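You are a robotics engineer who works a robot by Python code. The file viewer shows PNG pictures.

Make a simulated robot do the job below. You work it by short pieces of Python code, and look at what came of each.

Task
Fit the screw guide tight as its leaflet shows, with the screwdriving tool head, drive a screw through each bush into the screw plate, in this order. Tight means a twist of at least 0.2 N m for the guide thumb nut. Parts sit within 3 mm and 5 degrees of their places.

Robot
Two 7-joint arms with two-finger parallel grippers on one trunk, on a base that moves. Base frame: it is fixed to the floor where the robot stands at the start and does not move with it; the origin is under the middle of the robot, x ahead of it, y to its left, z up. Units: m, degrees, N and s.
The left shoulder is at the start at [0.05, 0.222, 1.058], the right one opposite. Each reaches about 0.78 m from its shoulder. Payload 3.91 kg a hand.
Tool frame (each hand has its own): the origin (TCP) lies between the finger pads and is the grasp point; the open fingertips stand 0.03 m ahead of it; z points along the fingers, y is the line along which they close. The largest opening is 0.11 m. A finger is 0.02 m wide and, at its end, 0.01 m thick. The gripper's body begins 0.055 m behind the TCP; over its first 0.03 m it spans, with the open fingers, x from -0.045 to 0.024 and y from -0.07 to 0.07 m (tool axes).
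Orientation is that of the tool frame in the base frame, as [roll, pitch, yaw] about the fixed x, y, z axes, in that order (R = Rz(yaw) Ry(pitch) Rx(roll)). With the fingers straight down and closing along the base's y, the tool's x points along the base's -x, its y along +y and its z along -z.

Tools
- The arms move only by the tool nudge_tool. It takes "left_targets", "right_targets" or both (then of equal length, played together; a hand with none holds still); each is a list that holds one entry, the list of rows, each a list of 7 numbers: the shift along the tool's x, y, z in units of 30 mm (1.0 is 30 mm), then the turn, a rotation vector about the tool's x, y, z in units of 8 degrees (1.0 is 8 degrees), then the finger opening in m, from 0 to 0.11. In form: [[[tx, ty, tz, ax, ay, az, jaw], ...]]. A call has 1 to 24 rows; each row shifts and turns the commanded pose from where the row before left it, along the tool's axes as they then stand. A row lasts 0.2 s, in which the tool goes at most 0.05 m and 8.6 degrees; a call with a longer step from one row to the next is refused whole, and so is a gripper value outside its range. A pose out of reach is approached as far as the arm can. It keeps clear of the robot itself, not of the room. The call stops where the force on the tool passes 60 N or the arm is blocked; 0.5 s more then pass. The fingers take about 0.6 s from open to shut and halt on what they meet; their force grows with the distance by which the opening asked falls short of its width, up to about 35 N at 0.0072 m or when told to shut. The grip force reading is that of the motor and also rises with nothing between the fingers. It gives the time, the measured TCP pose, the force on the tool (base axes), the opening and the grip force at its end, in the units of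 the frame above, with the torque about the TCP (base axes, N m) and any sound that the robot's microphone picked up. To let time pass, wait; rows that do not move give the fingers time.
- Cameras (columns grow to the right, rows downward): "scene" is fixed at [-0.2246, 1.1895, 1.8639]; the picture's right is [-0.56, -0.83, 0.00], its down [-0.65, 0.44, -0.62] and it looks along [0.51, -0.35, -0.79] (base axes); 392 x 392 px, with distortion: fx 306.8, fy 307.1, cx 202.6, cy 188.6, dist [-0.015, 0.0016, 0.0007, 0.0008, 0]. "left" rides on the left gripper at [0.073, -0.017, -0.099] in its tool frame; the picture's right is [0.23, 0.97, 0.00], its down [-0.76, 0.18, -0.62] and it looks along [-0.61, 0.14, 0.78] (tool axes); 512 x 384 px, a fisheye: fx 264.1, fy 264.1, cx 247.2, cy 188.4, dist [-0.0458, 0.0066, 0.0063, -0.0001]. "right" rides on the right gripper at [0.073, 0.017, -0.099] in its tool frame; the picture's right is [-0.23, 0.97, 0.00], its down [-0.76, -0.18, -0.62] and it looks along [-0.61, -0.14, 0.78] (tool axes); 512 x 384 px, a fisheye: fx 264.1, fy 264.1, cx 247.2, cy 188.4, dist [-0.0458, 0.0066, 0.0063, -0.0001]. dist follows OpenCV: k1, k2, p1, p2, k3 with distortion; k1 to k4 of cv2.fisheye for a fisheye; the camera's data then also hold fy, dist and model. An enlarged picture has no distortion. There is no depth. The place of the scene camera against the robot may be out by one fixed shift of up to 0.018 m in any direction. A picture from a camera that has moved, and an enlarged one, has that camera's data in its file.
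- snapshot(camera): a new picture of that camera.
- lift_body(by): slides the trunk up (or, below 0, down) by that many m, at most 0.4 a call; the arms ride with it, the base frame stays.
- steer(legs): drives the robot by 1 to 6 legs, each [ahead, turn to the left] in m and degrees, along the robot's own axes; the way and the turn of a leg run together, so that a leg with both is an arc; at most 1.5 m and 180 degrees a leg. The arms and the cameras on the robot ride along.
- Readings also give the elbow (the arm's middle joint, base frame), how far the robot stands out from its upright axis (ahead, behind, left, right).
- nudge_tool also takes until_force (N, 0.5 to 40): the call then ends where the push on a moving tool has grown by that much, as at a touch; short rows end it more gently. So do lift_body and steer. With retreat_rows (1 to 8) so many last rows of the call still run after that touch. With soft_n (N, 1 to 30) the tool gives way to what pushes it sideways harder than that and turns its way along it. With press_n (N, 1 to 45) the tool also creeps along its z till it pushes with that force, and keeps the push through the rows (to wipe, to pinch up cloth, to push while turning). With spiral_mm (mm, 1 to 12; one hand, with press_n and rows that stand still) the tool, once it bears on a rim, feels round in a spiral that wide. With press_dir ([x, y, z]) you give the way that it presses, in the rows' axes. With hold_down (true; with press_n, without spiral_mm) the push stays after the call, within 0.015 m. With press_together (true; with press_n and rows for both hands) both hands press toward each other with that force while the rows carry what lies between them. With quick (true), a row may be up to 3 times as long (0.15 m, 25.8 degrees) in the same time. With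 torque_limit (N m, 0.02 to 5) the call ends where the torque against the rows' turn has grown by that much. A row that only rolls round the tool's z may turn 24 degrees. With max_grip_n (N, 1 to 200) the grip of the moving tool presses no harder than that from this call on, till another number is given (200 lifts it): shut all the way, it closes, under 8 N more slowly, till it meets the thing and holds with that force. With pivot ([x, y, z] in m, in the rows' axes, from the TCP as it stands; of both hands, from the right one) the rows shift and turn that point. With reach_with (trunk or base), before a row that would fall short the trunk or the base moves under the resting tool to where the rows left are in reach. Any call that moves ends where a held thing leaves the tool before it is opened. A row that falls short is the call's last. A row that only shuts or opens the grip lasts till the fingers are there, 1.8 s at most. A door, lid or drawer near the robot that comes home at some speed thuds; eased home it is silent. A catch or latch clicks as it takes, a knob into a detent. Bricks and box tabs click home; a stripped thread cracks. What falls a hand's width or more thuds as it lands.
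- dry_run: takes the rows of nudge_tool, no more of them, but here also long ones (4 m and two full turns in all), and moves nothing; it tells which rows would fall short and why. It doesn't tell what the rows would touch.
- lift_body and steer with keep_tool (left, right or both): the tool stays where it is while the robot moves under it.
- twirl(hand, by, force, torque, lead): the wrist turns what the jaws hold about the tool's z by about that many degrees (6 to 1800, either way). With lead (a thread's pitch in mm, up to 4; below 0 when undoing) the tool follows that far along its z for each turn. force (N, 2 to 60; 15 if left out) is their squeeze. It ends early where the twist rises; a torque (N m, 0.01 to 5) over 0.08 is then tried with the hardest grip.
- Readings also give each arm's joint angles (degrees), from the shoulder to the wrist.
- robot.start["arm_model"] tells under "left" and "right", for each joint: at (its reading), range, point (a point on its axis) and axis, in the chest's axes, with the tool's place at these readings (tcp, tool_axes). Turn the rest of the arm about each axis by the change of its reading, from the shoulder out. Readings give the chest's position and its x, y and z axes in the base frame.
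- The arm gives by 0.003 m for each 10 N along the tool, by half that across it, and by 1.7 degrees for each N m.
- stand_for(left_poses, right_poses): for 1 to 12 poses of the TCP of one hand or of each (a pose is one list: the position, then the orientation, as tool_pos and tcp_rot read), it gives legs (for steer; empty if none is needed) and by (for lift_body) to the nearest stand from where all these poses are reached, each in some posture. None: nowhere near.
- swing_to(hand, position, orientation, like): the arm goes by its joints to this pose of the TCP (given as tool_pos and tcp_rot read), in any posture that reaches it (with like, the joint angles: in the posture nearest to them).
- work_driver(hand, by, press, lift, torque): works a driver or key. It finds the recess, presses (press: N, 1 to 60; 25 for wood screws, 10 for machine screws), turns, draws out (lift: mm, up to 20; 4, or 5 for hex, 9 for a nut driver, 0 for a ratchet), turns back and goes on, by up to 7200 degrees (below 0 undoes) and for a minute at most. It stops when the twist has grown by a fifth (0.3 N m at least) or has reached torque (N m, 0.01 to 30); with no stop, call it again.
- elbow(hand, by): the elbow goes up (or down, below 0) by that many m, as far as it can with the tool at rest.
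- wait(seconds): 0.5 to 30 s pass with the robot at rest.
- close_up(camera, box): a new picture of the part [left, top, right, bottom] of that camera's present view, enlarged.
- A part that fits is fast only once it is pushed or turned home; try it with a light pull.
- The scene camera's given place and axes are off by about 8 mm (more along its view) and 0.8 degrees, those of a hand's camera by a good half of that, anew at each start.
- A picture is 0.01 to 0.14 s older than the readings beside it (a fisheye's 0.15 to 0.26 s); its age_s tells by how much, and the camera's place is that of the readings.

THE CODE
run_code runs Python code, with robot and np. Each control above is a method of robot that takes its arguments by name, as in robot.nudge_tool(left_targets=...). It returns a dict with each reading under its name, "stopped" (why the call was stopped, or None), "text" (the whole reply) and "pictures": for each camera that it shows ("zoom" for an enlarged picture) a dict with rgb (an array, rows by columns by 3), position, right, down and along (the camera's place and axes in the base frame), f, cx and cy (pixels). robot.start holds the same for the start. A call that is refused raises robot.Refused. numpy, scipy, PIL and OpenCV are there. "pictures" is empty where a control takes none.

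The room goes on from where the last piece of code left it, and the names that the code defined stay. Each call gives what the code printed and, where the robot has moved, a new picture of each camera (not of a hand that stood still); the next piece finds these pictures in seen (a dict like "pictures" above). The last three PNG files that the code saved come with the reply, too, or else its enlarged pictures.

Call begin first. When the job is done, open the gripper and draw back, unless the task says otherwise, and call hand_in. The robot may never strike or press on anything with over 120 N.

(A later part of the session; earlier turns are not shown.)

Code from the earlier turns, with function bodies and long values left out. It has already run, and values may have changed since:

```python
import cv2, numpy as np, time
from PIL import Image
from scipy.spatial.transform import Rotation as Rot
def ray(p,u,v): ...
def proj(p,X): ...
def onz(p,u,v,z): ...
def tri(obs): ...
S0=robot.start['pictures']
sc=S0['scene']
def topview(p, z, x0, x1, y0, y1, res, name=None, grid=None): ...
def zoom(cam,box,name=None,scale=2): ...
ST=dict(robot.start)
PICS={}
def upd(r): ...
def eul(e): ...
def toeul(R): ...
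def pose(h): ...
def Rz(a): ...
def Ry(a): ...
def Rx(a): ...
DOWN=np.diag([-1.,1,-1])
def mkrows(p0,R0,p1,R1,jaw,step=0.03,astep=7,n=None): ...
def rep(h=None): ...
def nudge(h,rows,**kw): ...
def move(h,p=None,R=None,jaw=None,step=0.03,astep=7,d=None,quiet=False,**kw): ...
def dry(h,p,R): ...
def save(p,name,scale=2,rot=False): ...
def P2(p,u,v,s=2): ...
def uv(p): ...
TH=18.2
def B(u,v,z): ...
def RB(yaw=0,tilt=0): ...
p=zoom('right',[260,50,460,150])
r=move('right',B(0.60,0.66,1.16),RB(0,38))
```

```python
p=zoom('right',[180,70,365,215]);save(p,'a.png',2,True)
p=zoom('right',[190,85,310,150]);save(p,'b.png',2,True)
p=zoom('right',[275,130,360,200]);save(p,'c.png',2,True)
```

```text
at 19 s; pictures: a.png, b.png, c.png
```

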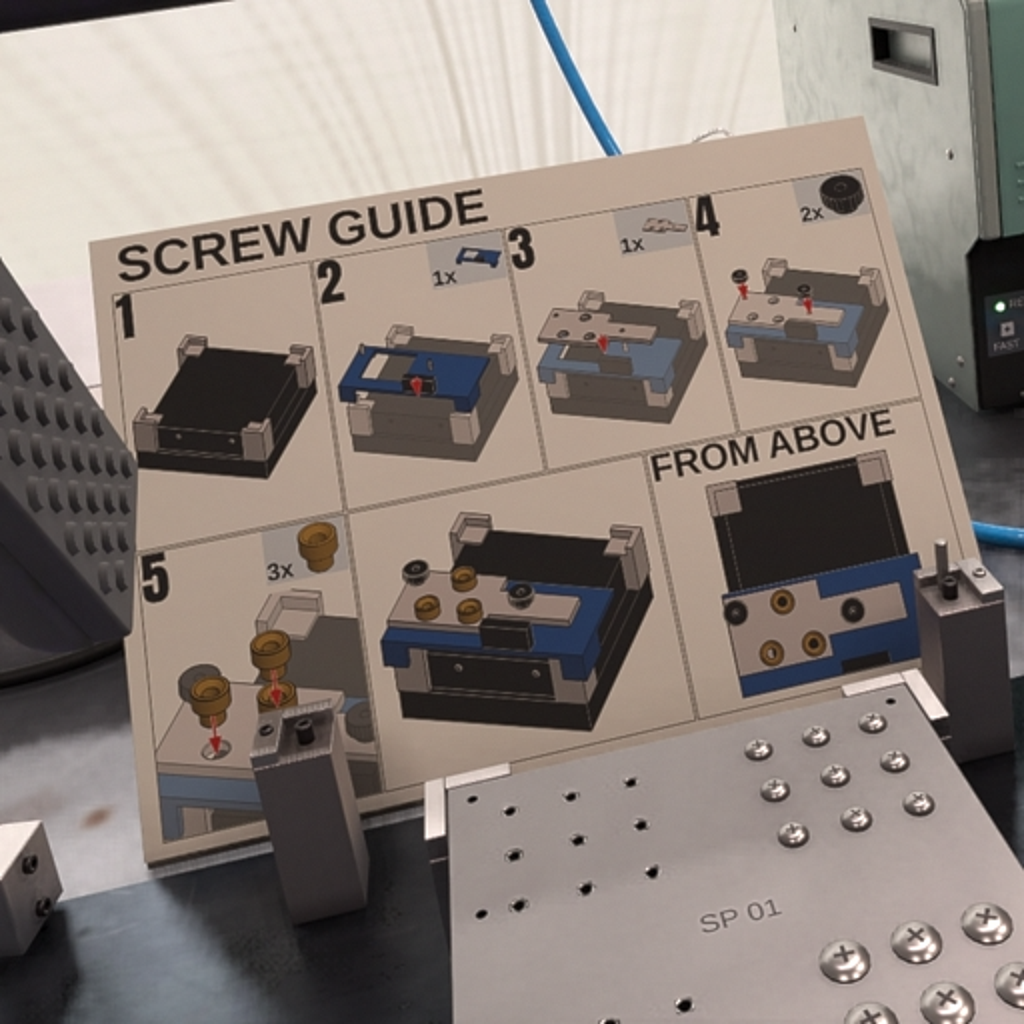

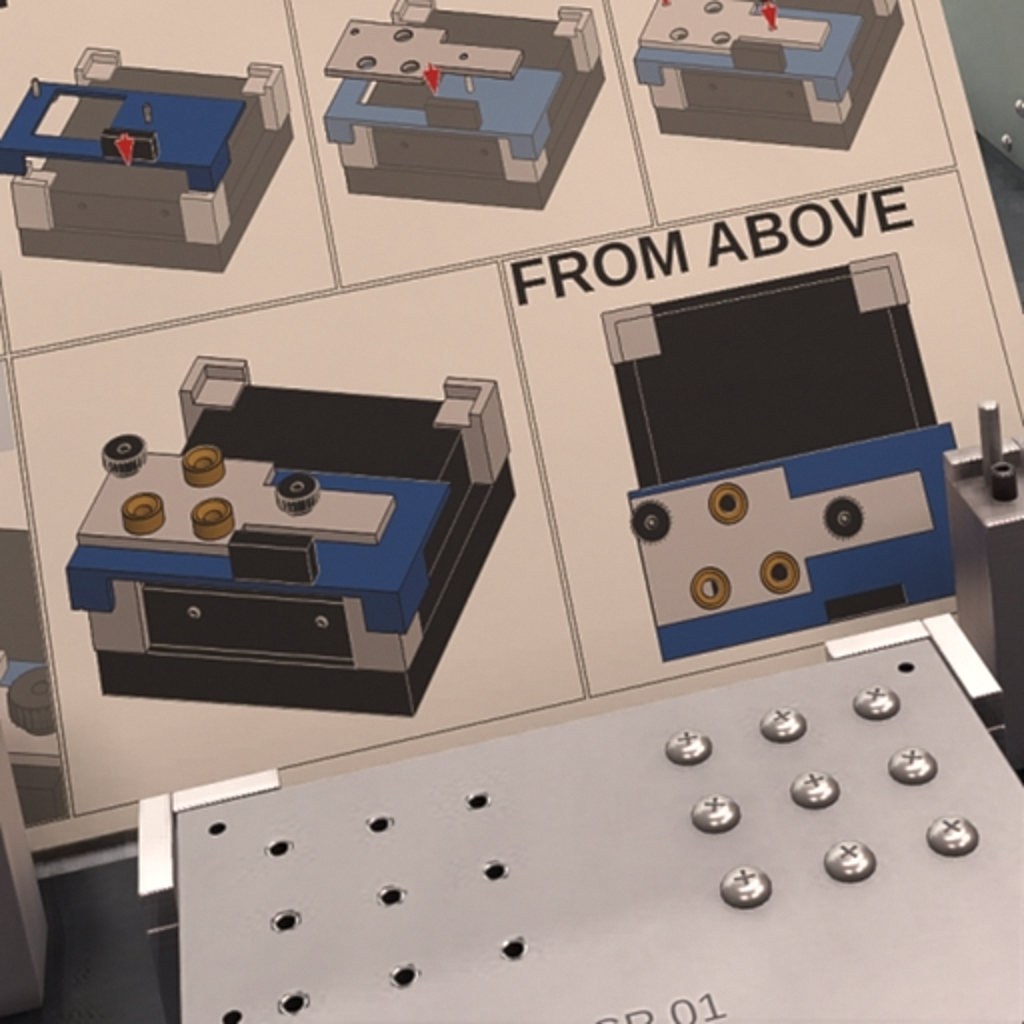

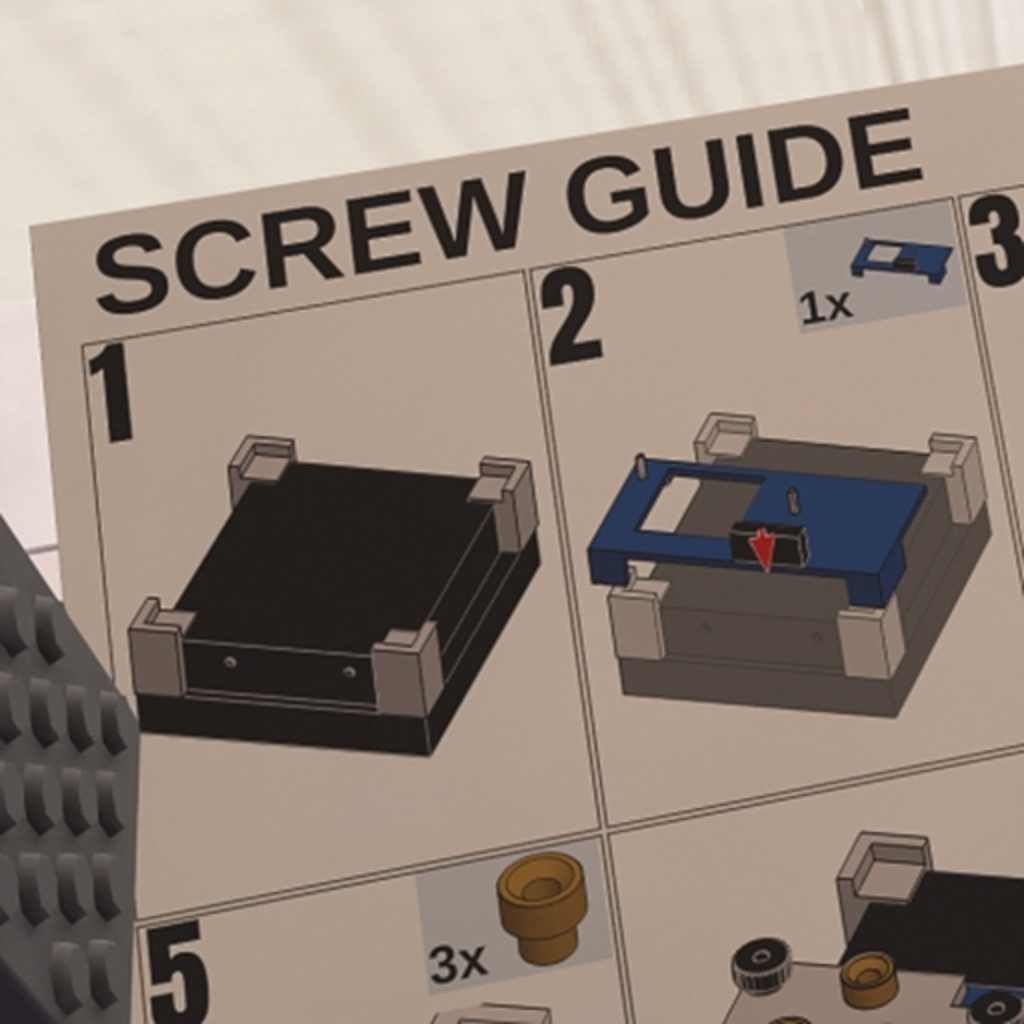

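```python
p=zoom('right',[195,140,280,210]);save(p,'a.png',2,True)
p=zoom('right',[180,90,250,160]);save(p,'b.png',2,True)
p=zoom('right',[260,70,355,145]);save(p,'c.png',2,True)
```

```text
at 19 s; pictures: a.png, b.png, c.png
```

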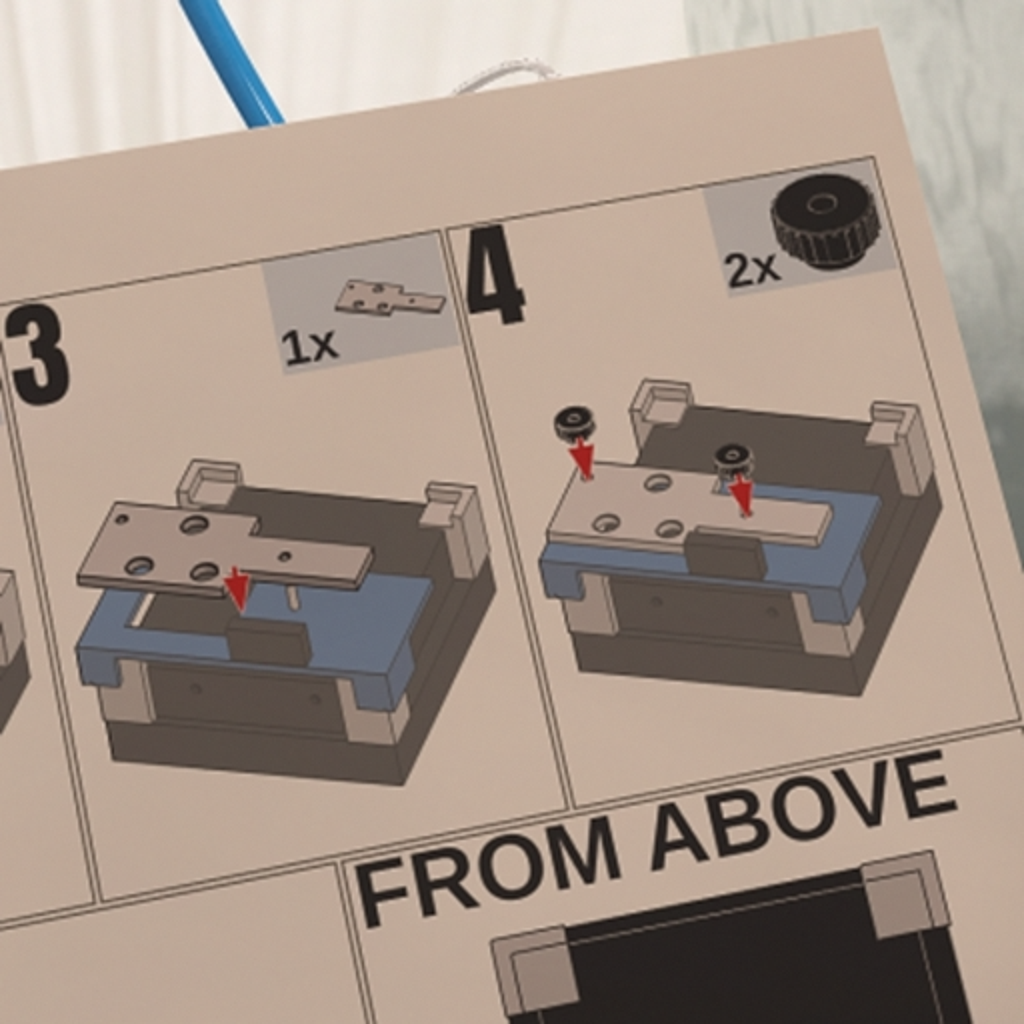

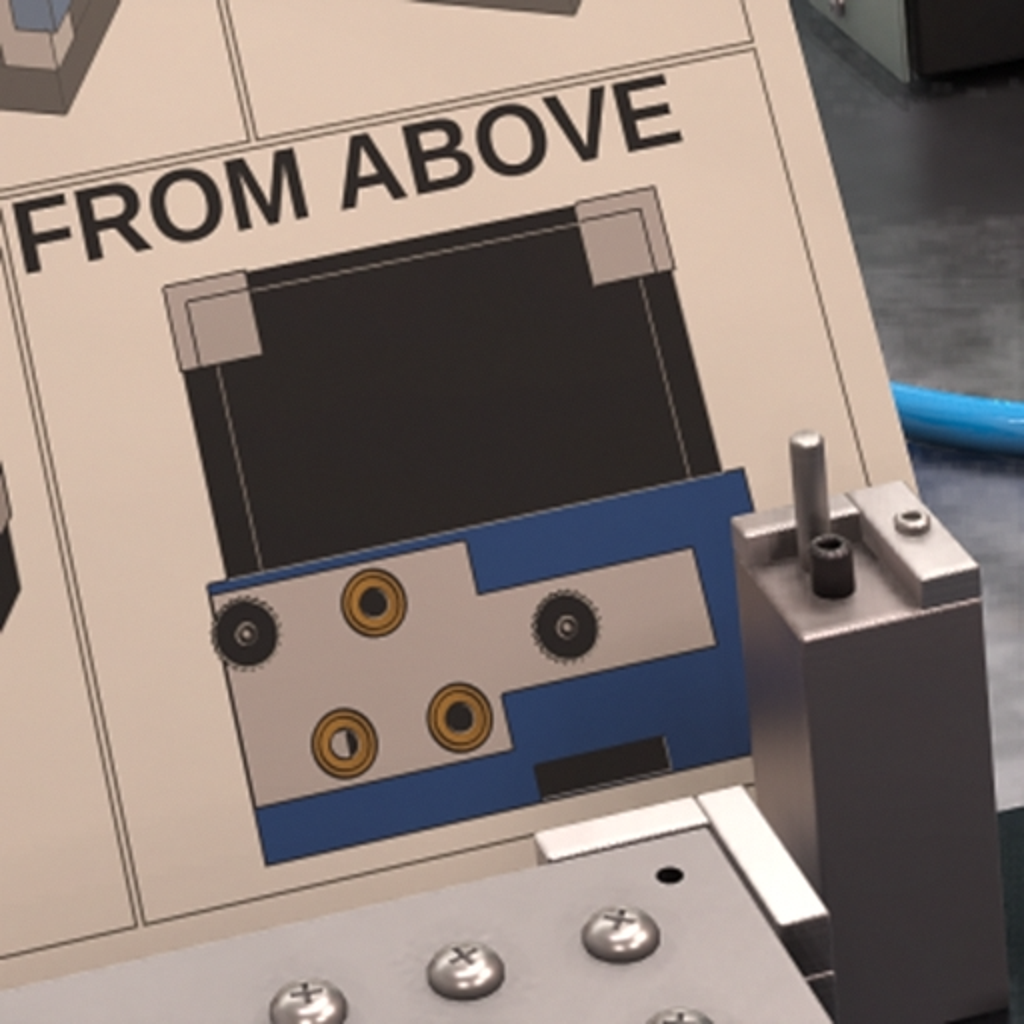

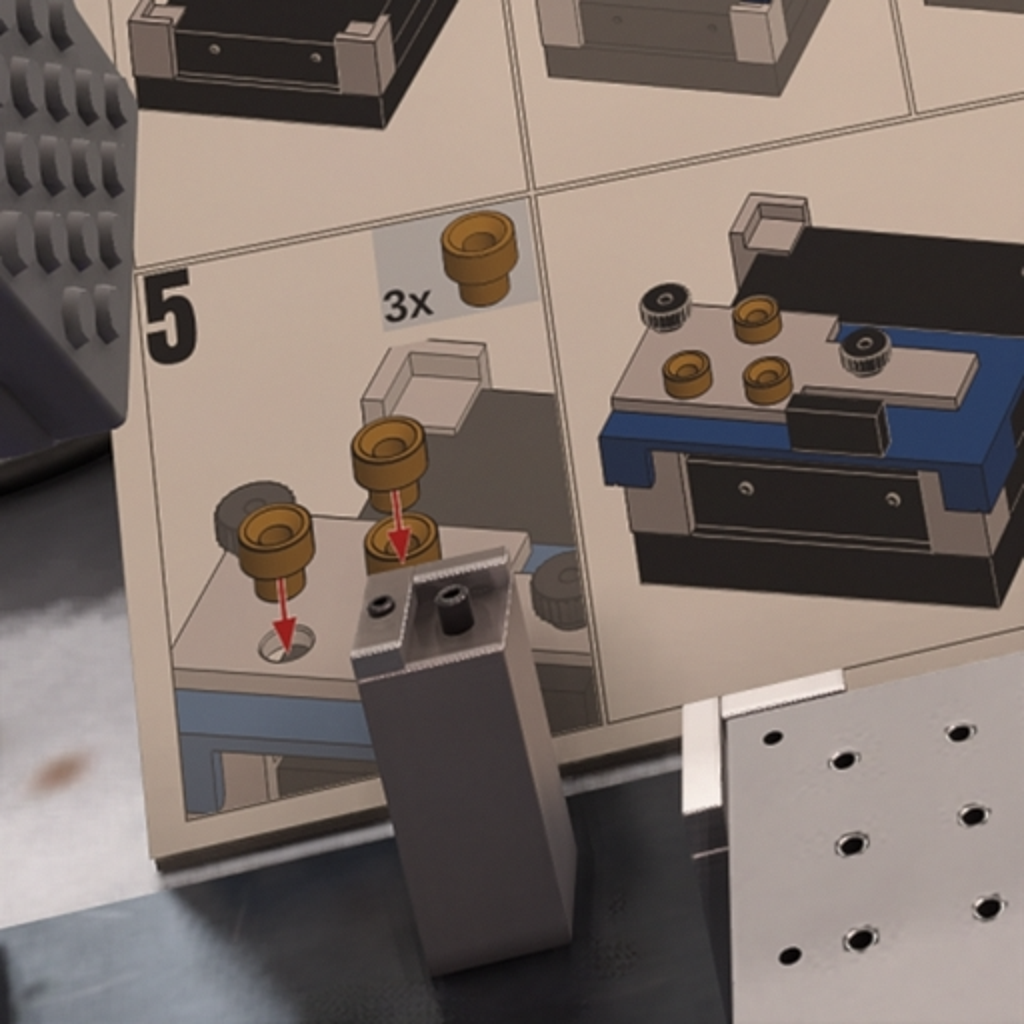

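```python
def view(cam,X,half,name=None,up=None,n=800,src=None):
    """close-up round base point X, re-rendered looking straight at it; half = half width in m at X"""
    p=PICS[cam] if src is None else src
    X=np.array(X,float);o=np.array(p['position']);a=X-o;D=np.linalg.norm(a);a/=D
    if up is None: up=B(0.4,0,1) 
    r=np.cross(a,up);r/=np.linalg.norm(r);d=np.cross(a,r)
    c=proj(p,[X+half*(i*r+j*d) for i in(-1,0,1) for j in(-1,0,1)])
    H,W=p['rgb'].shape[:2]
    box=[max(0,c[:,0].min()),max(0,c[:,1].min()),min(W,c[:,0].max()+1),min(H,c[:,1].max()+1)]
    z=robot.close_up(camera=cam,box=[int(b) for b in box])['pictures']['zoom']
    f=(n/2)/(half/D)
    v={'position':np.array(z['position']),'right':r,'down':d,'along':a,'f':f,'cx':(n-1)/2,'cy':(n-1)/2}
    J,I=np.meshgrid(np.arange(n),np.arange(n))
    P=v['position']+a+((J.ravel()-v['cx'])/f)[:,None]*r+((I.ravel()-v['cy'])/f)[:,None]*d
    q=proj(z,P).astype(np.float32)
    v['rgb']=cv2.remap(np.ascontiguousarray(z['rgb']),q[:,0].reshape(n,n),q[:,1].reshape(n,n),cv2.INTER_CUBIC)
    v['z']=z
    if name: Image.fromarray(v['rgb']).save(name)
    return v
def snap(cam):
    r=robot.snapshot(camera=cam);PICS[cam]=r['pictures'][cam];return PICS[cam]
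snap('left');snap('scene')
L=PICS['left']
print(uv(tri([(L,123,84),(sc,572/2.5,622/2.5)])[0]),uv(tri([(L,155,88),(sc,542/2.5,655/2.5)])[0]))
print('estop',uv(tri([(L,247,124),(sc,420/2.5,741/2.5)])[0]))
print('knee',uv(tri([(S0['left'],165,2),(sc,800/2.5,550/2.5)])[0]),tri([(S0['left'],165,2),(sc,800/2.5,550/2.5)]))
move('right',B(0.42,0.5,1.16),RB(0,-25))
```

```text
[0.4428 0.6313 0.6581] [0.4625 0.7016 0.6084]
estop [0.5055 0.9657 0.6813]
knee [0.2023 0.0298 0.3479] (array([0.1828, 0.0915, 0.3479]), [4.6, 4.6])
right t 21.7 pos [0.2431, 0.6081, 1.1607] rot [179.3, -24.5, -161.4] F [-0.4, -0.1, 0.5] M [-0.03, 0.01, 0.01] w 0.11 gf 0.1 q [147.1, 5.3, -145.7, 60.6, -10.4, 115.1, -153.0] stop None
at 22 s; pictures: scene, right
```

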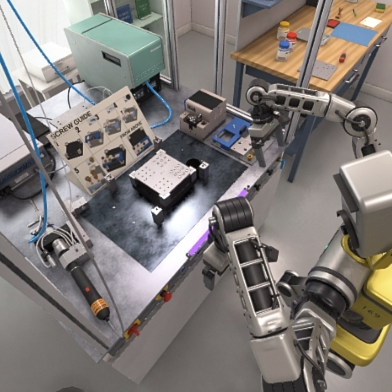

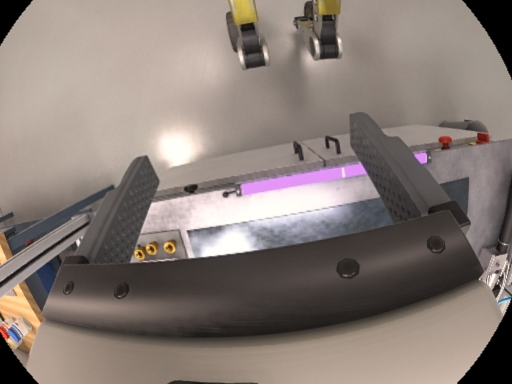

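```python
Rp=PICS['right']
print('knee front',uv(onz(Rp,256,68,0.35)),uv(onz(Rp,326,59,0.35)))
print('handle',[ (uv(x[0]),x[1]) for x in [tri([(Rp,297,143),(L,123,80)]),tri([(Rp,328,137),(L,155,85)]),tri([(Rp,446,139),(L,247,124)])]])
print('door bottom',uv(tri([(Rp,308,141),(L,175,63)])[0]))
print(uv([*ST['robot x, y, heading'][:2],0]),ST['robot x, y, heading'],ST['stands out'])
def P(p,R): return [float(x) for x in p]+[float(x) for x in toeul(R)]
print(robot.stand_for(right_poses=[P(B(0.69,0.64,0.93),RB(90)),P(B(0.66,0.19,0.86),RB(90)),P(B(0.77,0.72,0.93),RB(0)),P(B(0.59,0.11,0.85),RB(0))])['text'])
```

```text
Traceback (most recent call last):
  File "code18", line 2, in <module>
    Rp=PICS['right']
       ~~~~^^^^^^^^^
KeyError: 'right'
at 22 s; pictures: none, as the robot has not moved
```

```python
Rp=snap('right')
print('knee front',uv(onz(Rp,256,68,0.35)),uv(onz(Rp,326,59,0.35)))
print('handle',[ (uv(x[0]),x[1]) for x in [tri([(Rp,297,143),(L,123,80)]),tri([(Rp,328,137),(L,155,85)]),tri([(Rp,446,139),(L,247,124)])]])
print('door bottom',uv(tri([(Rp,308,141),(L,175,63)])[0]))
print(uv([*ST['robot x, y, heading'][:2],0]),ST['robot x, y, heading'],ST['stands out'])
def P(p,R): return [float(x) for x in p]+[float(x) for x in toeul(R)]
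print(robot.stand_for(right_poses=[P(B(0.69,0.64,0.93),RB(90)),P(B(0.66,0.19,0.86),RB(90)),P(B(0.77,0.72,0.93),RB(0)),P(B(0.59,0.11,0.85),RB(0))])['text'])
```

```text
knee front [0.1932 0.5098 0.35  ] [0.2003 0.7649 0.35  ]
handle [(array([0.4631, 0.5774, 0.5715]), [1.5, 1.5]), (array([0.4713, 0.6741, 0.5481]), [7.2, 7.2]), (array([0.4932, 0.9647, 0.7123]), [3.1, 3.1])]
door bottom [0.4927 0.6536 0.2002]
[0.0184 0.6371 0.    ] [-0.1815, 0.611, 16.1] [0.542, 0.293, 0.506, 0.308]
legs: [[0.0, -26.6], [0.1677, 0.0], [0.0, 86.6]]
by: 0.0
at 22 s; pictures: scene
```

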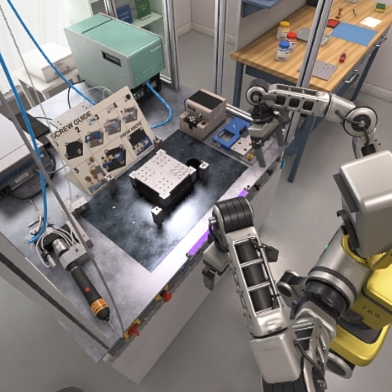

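```python
r=upd(robot.steer(legs=[[0,2.0],[0.145,0]],until_force=8))
print(r['stopped'],uv([*ST['robot x, y, heading'][:2],0]),ST['robot x, y, heading'],ST['stands out'])
for nm,p,R in [('frame place90',B(0.69,0.65,0.94),RB(90)),('frame place-90',B(0.69,0.65,0.94),RB(-90)),('pick90',B(0.66,0.19,0.87),RB(90)),('nut',B(0.77,0.74,0.95),RB(45)),('nutpick',B(0.59,0.11,0.85),RB(45))]:
    print(nm,dry('right',p,R))
```

```text
None [0.1587 0.6391 0.    ] [-0.0489, 0.6567, 18.1] [0.542, 0.293, 0.506, 0.307]
frame place90 right hand would fall short: row 7, 8, 9, 10, 11, 12 (row 7: joint 6, 7 at its end (1 is at the shoulder); short by 0.012 m and 4.0 degrees; another posture of the arm reaches the last pose; with reach_with the robot looks for a place from which the rows are in reach)
frame place-90 every row is in reach
pick90 right hand would fall short: row 5, 6, 7, 8, 9, 10, 11, 12 (row 5: joint 6, 7 at its end (1 is at the shoulder); short by 0.018 m and 4.0 degrees; another posture of the arm reaches the last pose; with reach_with the robot looks for a place from which the rows are in reach)
nut right hand would fall short: row 6, 7, 8, 9, 10 (row 6: joint 6, 7 at its end (1 is at the shoulder); short by 0.01 m and 1.0 degrees; no clear posture reaches the last pose from here; it does with the base 0.2 m ahead and 0.0 to the left; with reach_with the robot looks for a place from which the rows are in reach)
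nutpick right hand would fall short: row 8, 9, 10, 11, 12, 13 (row 8: joint 6, 7 at its end (1 is at the shoulder); short by 0.026 m and 3.0 degrees; another posture of the arm reaches the last pose; with reach_with the robot looks for a place from which the rows are in reach)
at 26 s; pictures: scene, right, left
```

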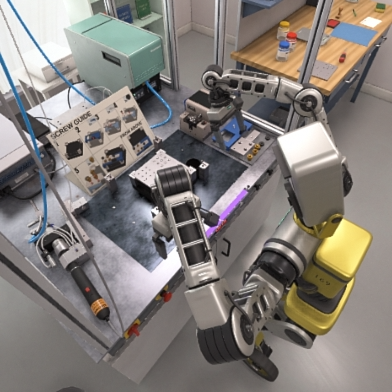

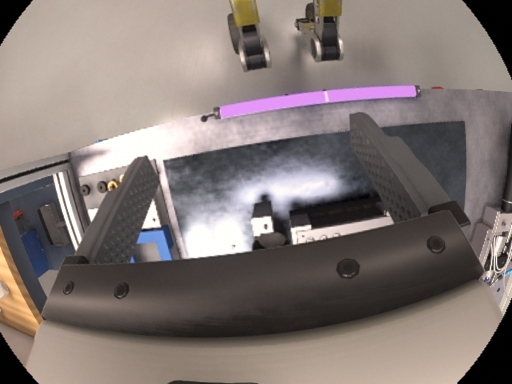

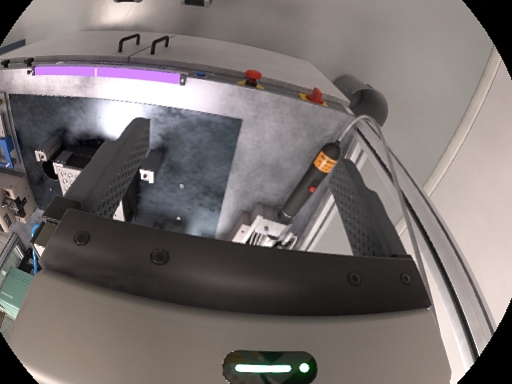

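```python
from scipy.optimize import least_squares
AM=robot.start['arm_model']
def fk_chest(h,q,full=False):
    m=AM[h];R=np.eye(3);t=np.zeros(3);pts=[]
    for i in range(7):
        a=np.array(m['axis'][i],float);a/=np.linalg.norm(a);c=np.array(m['point'][i],float)
        pts.append(R@c+t)
        Ri=Rot.from_rotvec(a*np.radians(q[i]-m['at'][i])).as_matrix()
        t=R@(c-Ri@c)+t;R=R@Ri
    p=R@np.array(m['tcp'])+t;Rt=R@np.array(m['tool_axes']).T
    return (p,Rt,pts) if full else (p,Rt)
def chest(): return np.array(ST['chest position']),np.array(ST['chest axes']).T
def fk(h,q,C=None,full=False):
    c,Rc=chest() if C is None else C
    p,R,pts=fk_chest(h,q,True)
    return (Rc@p+c,Rc@R,[Rc@x+c for x in pts]) if full else (Rc@p+c,Rc@R)
for h in('left','right'):
    p,R,pts=fk(h,ST[h+'_joint angles'],full=True);print(p-pose(h)[0],Rot.from_matrix(R.T@pose(h)[1]).as_rotvec()*57.3,pts[3],ST[h+'_elbow'])
def ik(h,p,R,q0,C=None,w=0.0005,qref=None):
    rg=np.array(AM[h]['range']);lo=rg[:,0]+3;hi=rg[:,1]-3
    q0=np.clip(np.array(q0,float),lo+.1,hi-.1);qref=q0 if qref is None else np.array(qref,float)
    def f(q):
        pp,RR=fk(h,q,C)
        return np.r_[(pp-p)*100,Rot.from_matrix(RR@R.T).as_rotvec()*30,(q-qref)*w]
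    s=least_squares(f,q0,bounds=(lo,hi),max_nfev=60)
    r=s.fun
    return s.x,np.linalg.norm(r[:3])/100,np.degrees(np.linalg.norm(r[3:6])/30)
def Cof(u,v,hd,z): return B(u,v,z),Rz(TH+hd)
qR=[60,40,0,60,0,-40,0]
t0=time.time()
for nm,p,R in [('frame place90',B(0.69,0.65,0.94),RB(90)),('frame place-90',B(0.69,0.65,0.94),RB(-90)),('pick90',B(0.66,0.19,0.87),RB(90)),('pick-90',B(0.66,0.19,0.87),RB(-90)),('nut',B(0.77,0.74,0.95),RB(45))]:
    for q0 in ([60,40,0,60,90,-80,0],[60,40,0,60,-90,80,0]):
        q,e,a=ik('right',p,R,q0);print(nm,q.round(0),round(e,4),round(a,1))
print(time.time()-t0)
```

```text
[-0.0014  0.0017 -0.0007] [ 0.0716  0.0306 -0.023 ] [-0.1402  1.0767  1.2697] [-0.1426, 1.0771, 1.2708]
[-0.0015  0.0017 -0.001 ] [0.0043 0.1314 0.0082] [0.2409 0.497  1.2975] [0.2438, 0.4992, 1.2964]
frame place90 [  85.   -4.  -61.   53.   68. -109.  -39.] 0.0 0.0
frame place90 [  89.   -2.  -70.   53. -104.  105.  143.] 0.0 0.0
frame place-90 [  83.   -5.  -56.   53.   61. -112.  140.] 0.0 0.0
frame place-90 [  89.   -2.  -71.   53. -102.  105.  -37.] 0.0 0.0
pick90 [  65.   55.  -47.   69.   68. -105.  -84.] 0.0 0.0
pick90 [  62.   53.  -40.   69. -116.  108.   95.] 0.0 0.0
pick-90 [  58.   50.  -32.   69.   58. -111.   93.] 0.0 0.0
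pick-90 [  65.   55.  -47.   69. -112.  105.  -84.] 0.0 0.0
nut [ 99. -20. -90.  19.  95. -90.  -6.] 0.0514 6.2
nut [ 100.  -20. -101.   17.  -72.   89.  169.] 0.0528 6.8
3.494236946105957
at 26 s; pictures: none, as the robot has not moved
```

```python
r=upd(robot.lift_body(by=0.07))
r=upd(robot.steer(legs=[[0,30.0]],until_force=8))
print(r['stopped'],uv([*ST['robot x, y, heading'][:2],0]),ST['robot x, y, heading'],ST['stands out'],ST['chest position'])
rep()
print(uv(pose('right')[0]),uv(pose('left')[0]))
print(dry('right',B(0.70,0.65,1.05),RB(0)))
print(dry('right',B(0.76,0.62,1.05),RB(-90)))
```

```text
None [0.1594 0.631  0.    ] [-0.0457, 0.6492, 48.4] [0.542, 0.293, 0.506, 0.307] [-0.0468, 0.6526, 1.1283]
left t 31.9 pos [-0.091, 1.053, 1.2715] rot [180.0, 0.3, -131.5] F [-0.5, 0.8, 0.5] M [0.0, 0.01, -0.01] w 0.11 gf 0.1 q [6.5, 133.3, 33.6, 100.0, 144.4, -111.5, 32.7] stop None
right t 31.9 pos [0.3109, 0.8784, 1.2292] rot [179.9, -24.6, -129.5] F [0.4, -0.4, 0.3] M [0.01, 0.0, 0.01] w 0.11 gf 0.0 q [146.8, 5.1, -145.4, 60.3, -10.8, 115.5, -152.6] stop None
[0.5697 0.7374 1.2292] [0.2424 1.0287 1.2715]
every row is in reach
every row is in reach
at 32 s; pictures: scene, right, left
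```

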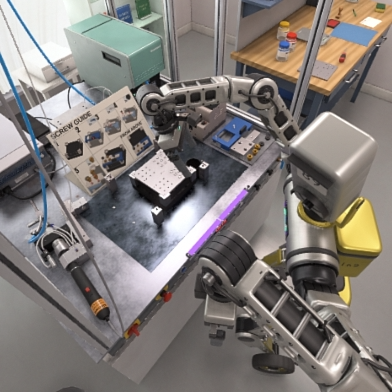

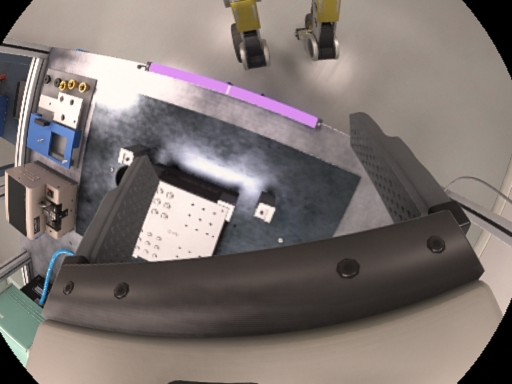

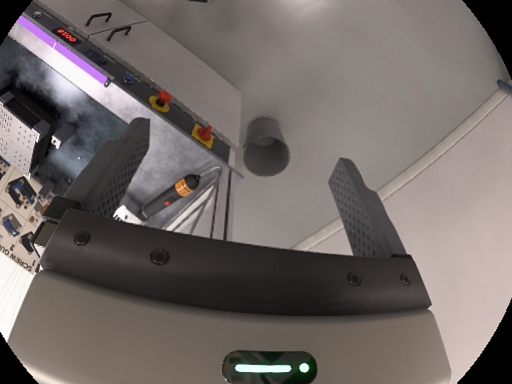

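```python
CAL=[]
def grab(h,X,half):
    snap(h)
    v=view(h,X,half)
    z=v['z'];z['tool']=pose(h);z['hand']=h
    return z
def dirv(yaw): return B(np.cos(np.radians(yaw)),np.sin(np.radians(yaw)),0)
T=B(0.78,0.66,0.895)
move('right',T-0.03*dirv(0)+[0,0,0.13],RB(0))
CAL.append(grab('right',T,0.085))
for yaw,hh in [(-45,0.11),(-90,0.10),(-135,0.11)]:
    move('right',T-0.02*dirv(yaw)+[0,0,hh],RB(yaw))
    CAL.append(grab('right',T,0.085))
def btop(p,z,u0,u1,v0,v1,res,name=None,grid=None):
    us=np.arange(u1,u0,-res);vs=np.arange(v1,v0,-res)
    V,U=np.meshgrid(vs,us)
    X=(Rz(TH)@np.stack([U.ravel(),V.ravel(),np.full(U.size,z)])).T
    q=proj(p,X).astype(np.float32)
    im=cv2.remap(np.ascontiguousarray(p['rgb']),q[:,0].reshape(U.shape),q[:,1].reshape(U.shape),cv2.INTER_CUBIC)
    if grid:
        for gx in np.arange(np.ceil(u0/grid)*grid,u1,grid):
            r=int(round((u1-gx)/res));cv2.putText(im,'%.2f'%gx,(2,r+4),0,0.4,(255,0,0),1)
            for gy in np.arange(np.ceil(v0/grid)*grid,v1,grid):
                c=int(round((v1-gy)/res));cv2.drawMarker(im,(c,r),(0,255,0),0,5,1)
        for gy in np.arange(np.ceil(v0/grid)*grid,v1,grid):
            c=int(round((v1-gy)/res));cv2.putText(im,'%.2f'%gy,(c-14,12),0,0.4,(255,0,0),1)
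    if name: Image.fromarray(im).save(name)
    return im
ims=[btop(c,0.895,0.69,0.91,0.53,0.75,0.0005,None,0.02) for c in CAL]
Image.fromarray(np.vstack([np.hstack(ims[:2]),np.hstack(ims[2:])])).save('a.png')
```

```text
right t 34.5 pos [0.506, 0.8583, 1.0258] rot [179.8, 0.1, -161.8] F [0.3, 0.5, 0.5] M [-0.02, 0.02, -0.01] w 0.11 gf 0.0 q [121.4, 39.5, -124.9, 77.4, -63.7, 82.7, -121.0] stop None
right t 36.3 pos [0.5174, 0.8821, 1.0042] rot [-179.7, 0.0, 152.8] F [-0.2, 0.8, 0.8] M [0.0, -0.04, -0.01] w 0.11 gf 0.0 q [116.2, 34.8, -124.7, 69.5, -63.0, 81.2, -78.6] stop None
right t 38.1 pos [0.5296, 0.8905, 0.996] rot [-179.8, -0.1, 108.6] F [0.0, 0.2, -0.2] M [0.0, -0.01, 0.01] w 0.11 gf 0.0 q [113.5, 33.2, -123.8, 64.8, -63.3, 81.0, -36.7] stop None
right t 39.8 pos [0.5438, 0.888, 1.0047] rot [179.7, -0.3, 62.9] F [0.7, -0.4, -0.6] M [-0.01, 0.02, 0.0] w 0.11 gf 0.0 q [113.4, 32.8, -123.7, 61.1, -63.3, 82.3, 6.2] stop None
at 40 s; pictures: scene, right, a.png
```

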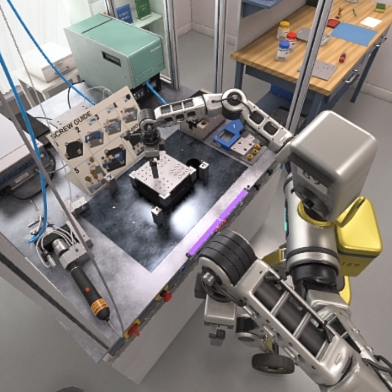

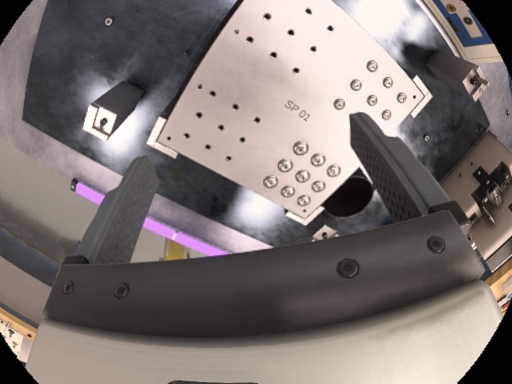

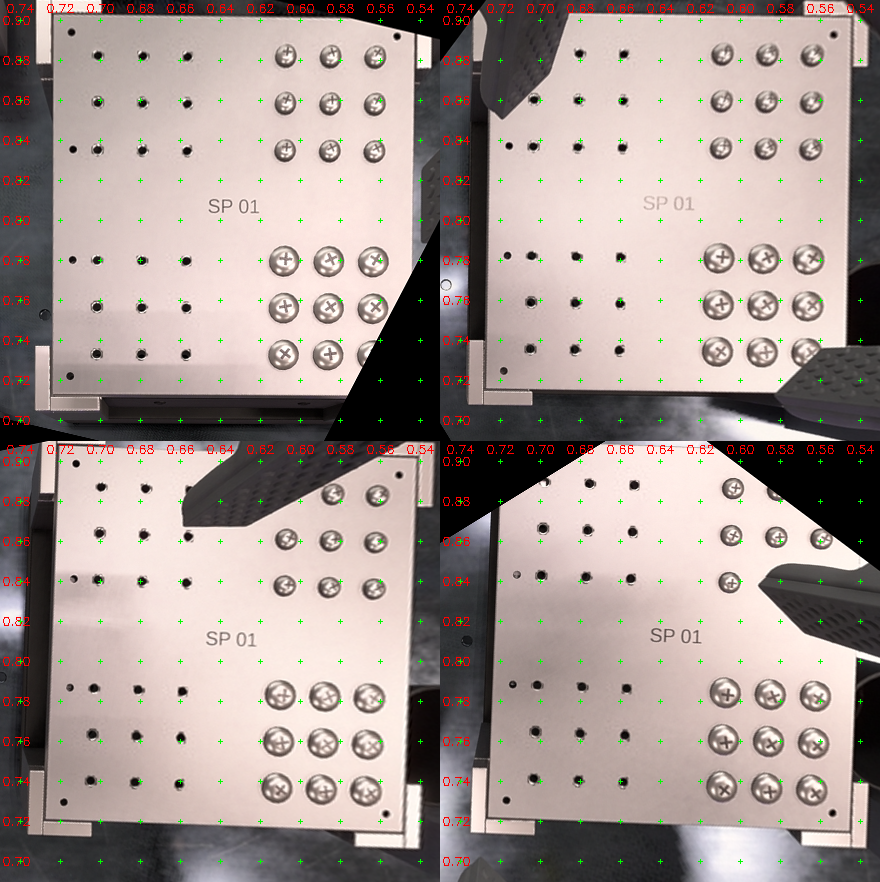

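```python
for yaw,hh,tilt,back in [(-170,0.13,0,0.02),(-120,0.15,-20,-0.03),(-90,0.17,0,0.05),(-60,0.09,20,0.07),(-20,0.10,-20,-0.02),(10,0.08,0,0.0)]:
    move('right',T-back*dirv(yaw)+[0,0,hh],RB(yaw,tilt))
    CAL.append(grab('right',T,0.085))
HU=[0.7335,0.757,0.7805,0.8355,0.859,0.8825];HV=[0.657,0.6795,0.702]
HOLES=[(a,b) for a in HU for b in HV]+[(0.7225,0.715),(0.7805,0.714),(0.8355,0.714),(0.894,0.714),(0.892,0.5515),(0.721,0.552)]
def blobs(p,z,u0,u1,v0,v1,res=0.00025,amin=4e-6,amax=2.2e-5):
    im=btop(p,z,u0,u1,v0,v1,res);g=cv2.cvtColor(im,cv2.COLOR_RGB2GRAY).astype(np.float32)
    bg=cv2.medianBlur(g.astype(np.uint8),51).astype(np.float32)
    m=((g<0.5*bg)&(bg>110)).astype(np.uint8)
    m=cv2.morphologyEx(m,cv2.MORPH_OPEN,np.ones((5,5),np.uint8))
    n,lab,st,ce=cv2.connectedComponentsWithStats(m);out=[]
    for i in range(1,n):
        A=st[i,4]*res*res;w,h=st[i,2:4]
        if amin<A<amax and 0.65<w/h<1.5 and st[i,4]>0.6*w*h: out.append((u1-ce[i][1]*res,v1-ce[i][0]*res))
    return np.array(out),im
def detect(CAL):
    OBS=[];ims=[]
    for k,c in enumerate(CAL):
        b,im=blobs(c,0.895,0.69,0.91,0.53,0.75)
        H=np.array(HOLES);best=None
        for du in np.arange(-0.010,0.0101,0.001):
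            for dv in np.arange(-0.010,0.0101,0.001):
                D=np.linalg.norm(b[:,None]-(H+[du,dv])[None],axis=2);s=np.minimum(D.min(1),0.004).sum()
                if best is None or s<best[0]: best=(s,D)
        D=best[1]
        for i in range(len(b)):
            j=D[i].argmin()
            if D[i,j]<0.0045:
                OBS.append((k,j,proj(c,B(*b[i],0.895))[0]))
                cv2.circle(im,(int((0.75-b[i][1])/0.00025),int((0.91-b[i][0])/0.00025)),16,(0,255,0),2)
        ims.append(cv2.resize(im,(300,300),interpolation=cv2.INTER_AREA))
    while len(ims)%4: ims.append(ims[0]*0)
    Image.fromarray(np.vstack([np.hstack(ims[i:i+4]) for i in range(0,len(ims),4)])).save('a.png')
    return OBS
OBS=detect(CAL);print(len(OBS))
```

```text
right t 41.2 pos [0.5523, 0.8801, 1.0255] rot [179.9, 0.2, 28.3] F [0.3, -0.2, 0.4] M [0.04, 0.01, 0.01] w 0.11 gf 0.0 q [115.4, 32.8, -123.8, 58.3, -61.9, 86.0, 38.3] stop None
right t 43.2 pos [0.5293, 0.8399, 1.0452] rot [179.8, -20.2, 78.7] F [0.0, -1.1, -0.1] M [0.0, -0.01, 0.03] w 0.11 gf 0.1 q [123.0, 56.7, -118.3, 90.2, -72.5, 70.0, -1.1] stop None
right t 44.9 pos [0.5184, 0.9195, 1.0653] rot [-179.9, 0.1, 108.0] F [-0.5, 0.2, -0.2] M [-0.01, -0.04, -0.03] w 0.11 gf 0.1 q [114.2, 26.7, -114.4, 53.4, -65.1, 93.1, -36.9] stop None
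right t 46.5 pos [0.4835, 0.9172, 0.9835] rot [179.8, 19.6, 138.3] F [0.3, -0.2, 0.8] M [-0.01, -0.01, 0.0] w 0.11 gf 0.0 q [111.5, 21.8, -122.4, 69.3, -77.5, 88.6, -49.6] stop None
right t 48.6 pos [0.5547, 0.8723, 0.9965] rot [-179.8, -19.8, 178.1] F [-0.6, 0.7, -0.8] M [-0.04, -0.03, -0.03] w 0.11 gf 0.1 q [99.8, 29.7, -106.6, 34.6, -59.3, 102.0, -124.2] stop None
right t 50.1 pos [0.5342, 0.8682, 0.9755] rot [-180.0, 0.0, -152.0] F [-0.6, -0.5, 0.1] M [-0.01, -0.02, 0.02] w 0.11 gf 0.0 q [105.5, 40.4, -110.7, 69.8, -75.3, 84.6, -133.0] stop None
212
at 50 s; pictures: scene, right, a.png
```

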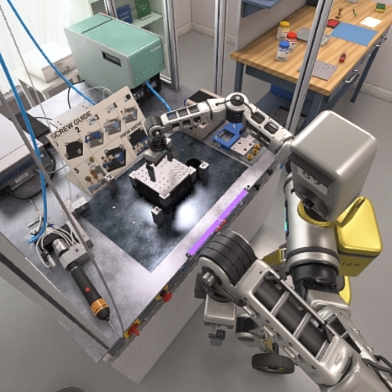

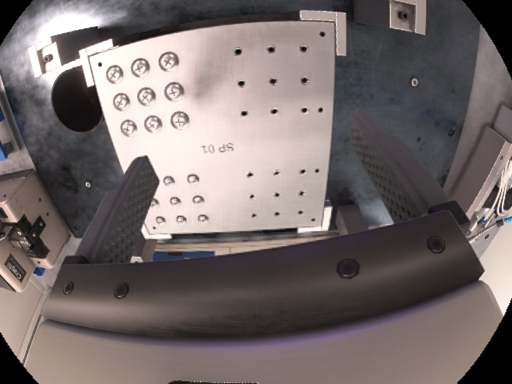

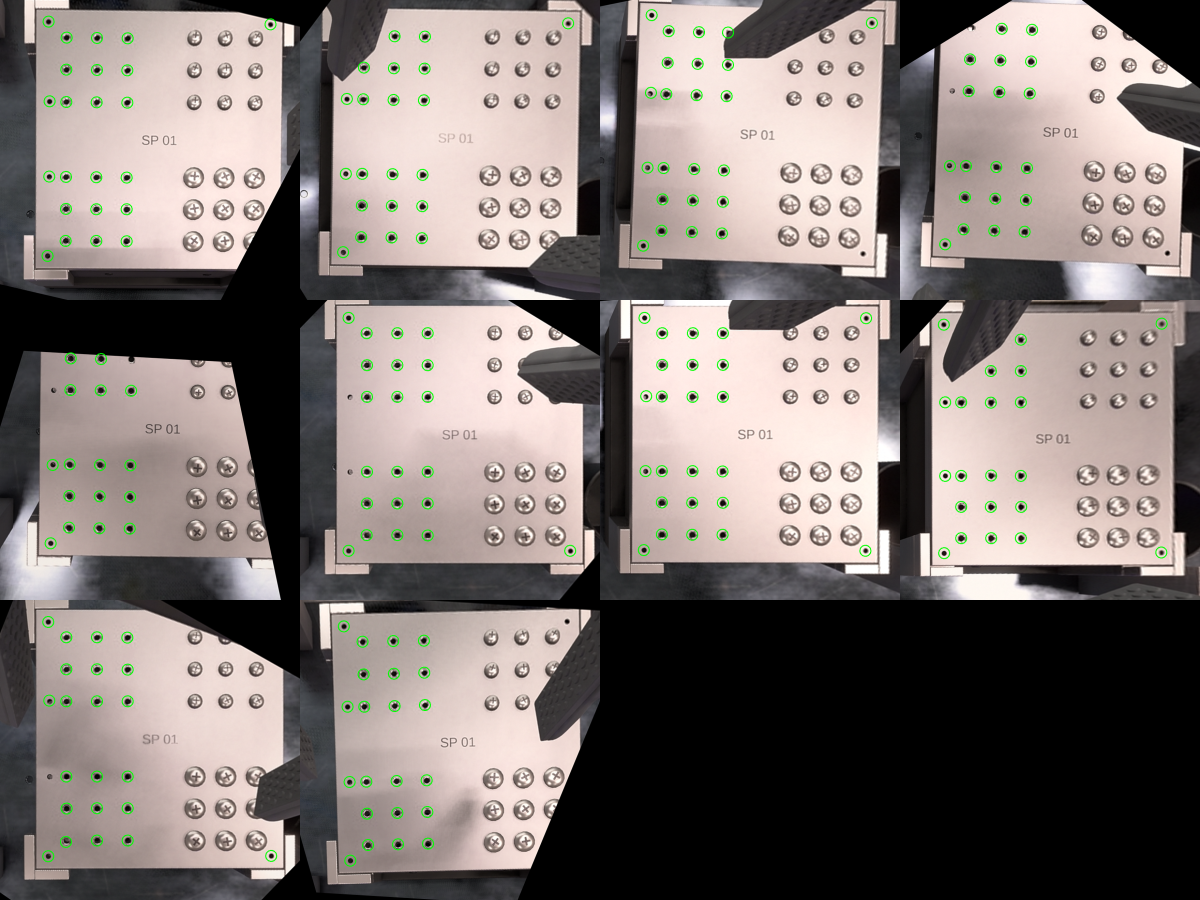

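```python
def wait(s=0.5): return upd(robot.wait(seconds=s))
def grab(h,X,half):
    wait(0.6);snap(h)
    v=view(h,X,half)
    z=v['z'];z['tool']=pose(h);z['hand']=h;z['q']=ST[h+'_joint angles']
    return z
CAL=[grab('right',T,0.085)]
for yaw,hh,tilt,back in [(-20,0.10,-20,-0.02),(-45,0.11,0,0.02),(-60,0.09,20,0.07),(-90,0.17,0,0.05),(-120,0.15,-20,-0.03),(-170,0.13,0,0.02),(-135,0.09,0,0.0),(-90,0.08,0,0.0),(-90,0.10,-25,-0.05),(0,0.13,0,0.03)]:
    move('right',T-back*dirv(yaw)+[0,0,hh],RB(yaw,tilt),quiet=True)
    CAL.append(grab('right',T,0.085))
OBS=detect(CAL);print(len(OBS))
```

```text
235
at 74 s; pictures: scene, right, a.png
```

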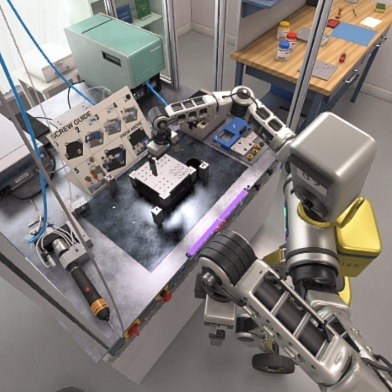

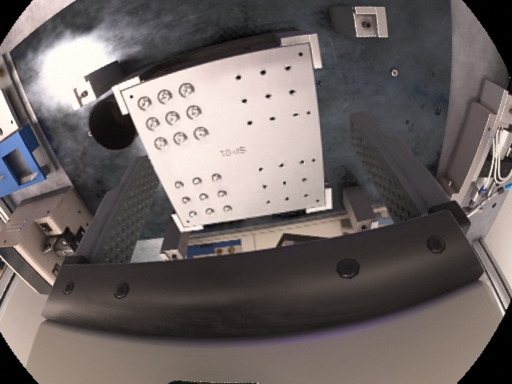

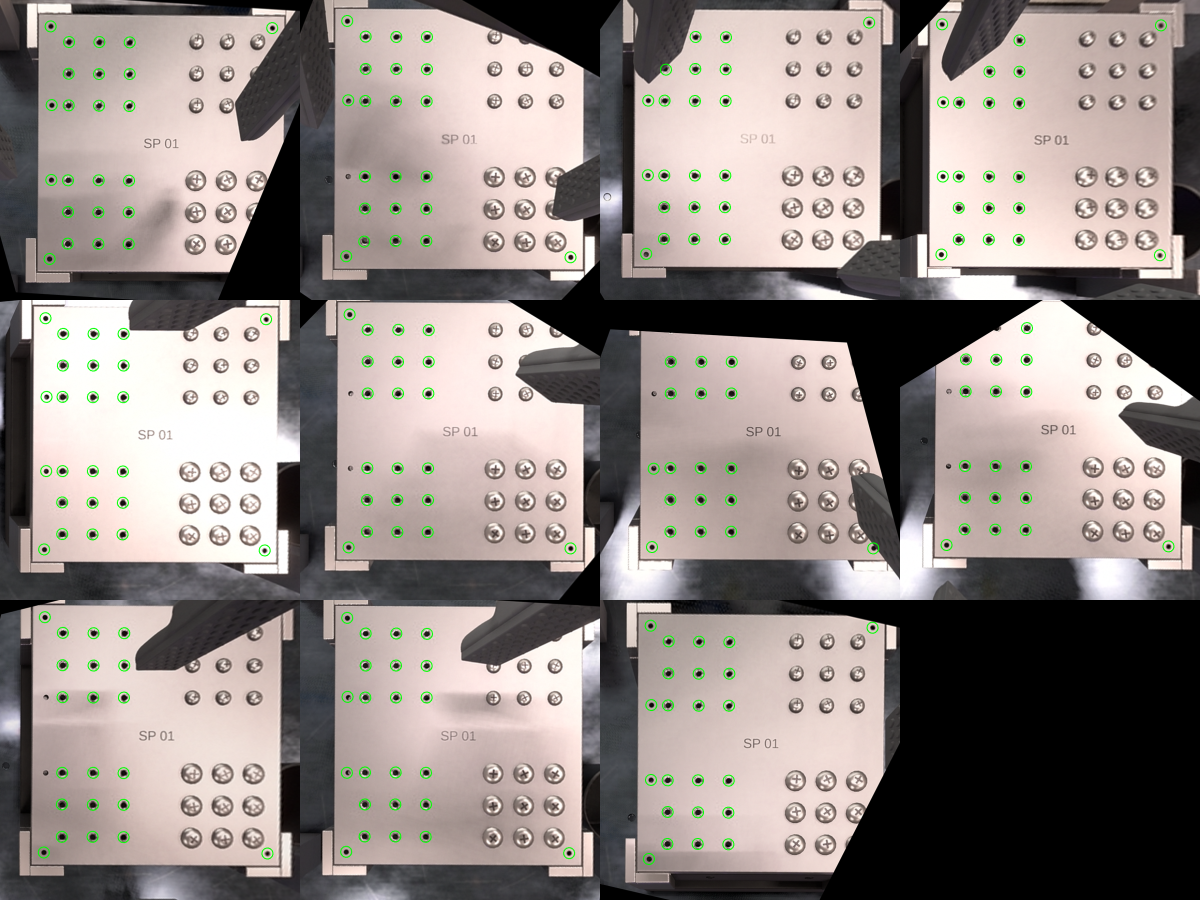

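```python
def corr(p,x):
    """apply a mount correction x (shift in cam axes, rotvec in cam axes)"""
    A=np.stack([p['right'],p['down'],p['along']],1);U,_,Vt=np.linalg.svd(A);A=U@Vt
    q=dict(p);q['position']=np.array(p['position'])+A@x[:3]
    A2=A@Rot.from_rotvec(x[3:6]).as_matrix()
    q['right'],q['down'],q['along']=A2[:,0],A2[:,1],A2[:,2]
    return q
def calib(CAL,OBS,H0=None,fixH=False):
    H0=np.array(HOLES) if H0 is None else H0;n=len(H0)
    def res(x):
        H=x[7:].reshape(n,2);cs=[corr(c,x[:6]) for c in CAL];out=[]
        for k,j,px in OBS:
            o,d=ray(cs[k],*px);X=B(*H[j],x[6])-o
            e=X-d*(X@d);out+= [e@cs[k]['right']*1000,e@cs[k]['down']*1000]
        return np.r_[out,x[:3]*30,x[3:6]*15,(H-H0).ravel()*(1e4 if fixH else 0.1)]
    s=least_squares(res,np.r_[np.zeros(6),0.895,H0.ravel()],loss='soft_l1',f_scale=0.4,x_scale=0.001)
    r=s.fun[:2*len(OBS)].reshape(-1,2)
    for k in range(len(CAL)):
        rr=r[[i for i,o in enumerate(OBS) if o[0]==k]];print(k,rr.mean(0).round(2),rr.std(0).round(2))
    return s.x
x=calib(CAL,OBS);print(x[:3]*1000,np.degrees(x[3:6]),x[6]);print(x[7:].reshape(-1,2))
for c in CAL[:4]:
    p,R=c['tool'];print(R.T@(c['position']-p),R.T@c['along'],R.T@c['right'])
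```

```text
0 [-0.09 -0.04] [0.13 0.2 ]
1 [-0.38  0.17] [0.22 0.22]
2 [-0.11 -1.19] [0.19 0.11]
3 [-0.21  0.22] [0.12 0.12]
4 [0.18 0.24] [0.11 0.1 ]
5 [-0.97  0.19] [0.13 0.12]
6 [-0.13 -0.97] [0.1  0.15]
7 [-0.09  0.85] [0.06 0.2 ]
8 [ 0.57 -0.16] [0.28 0.23]
9 [ 0.56 -0.1 ] [0.19 0.15]
10 [ 0.59 -0.08] [0.12 0.25]
[-0.0168 -0.7239 11.5031] [-0.0988 -0.1752  0.2874] 0.8902858842107728
[[0.7366 0.6552]
 [0.7369 0.677 ]
 [0.7371 0.6989]
 [0.7595 0.655 ]
 [0.7597 0.6768]
 [0.76   0.6986]
 [0.7823 0.6548]
 [0.7825 0.6765]
 [0.7828 0.6984]
 [0.8359 0.6542]
 [0.8362 0.676 ]
 [0.8364 0.6978]
 [0.8588 0.6539]
 [0.859  0.6757]
 [0.8591 0.6975]
 [0.8817 0.6537]
 [0.8819 0.6754]
 [0.882  0.6973]
 [0.7262 0.712 ]
 [0.7828 0.7103]
 [0.8367 0.7098]
 [0.8934 0.7102]
 [0.8918 0.5508]
 [0.7244 0.553 ]]
[ 0.0722  0.0185 -0.0985] [-0.6071 -0.1437  0.7815] [-0.2289  0.9735  0.0011]
[ 0.0741  0.0177 -0.1013] [-0.6053 -0.1422  0.7831] [-0.2267  0.974   0.0016]
[ 0.0717  0.0179 -0.0997] [-0.607  -0.1418  0.7819] [-0.2274  0.9739  0.0001]
[ 0.0724  0.0186 -0.1006] [-0.6039 -0.1414  0.7843] [-0.2257  0.9742  0.0018]
at 74 s; pictures: none, as the robot has not moved
```

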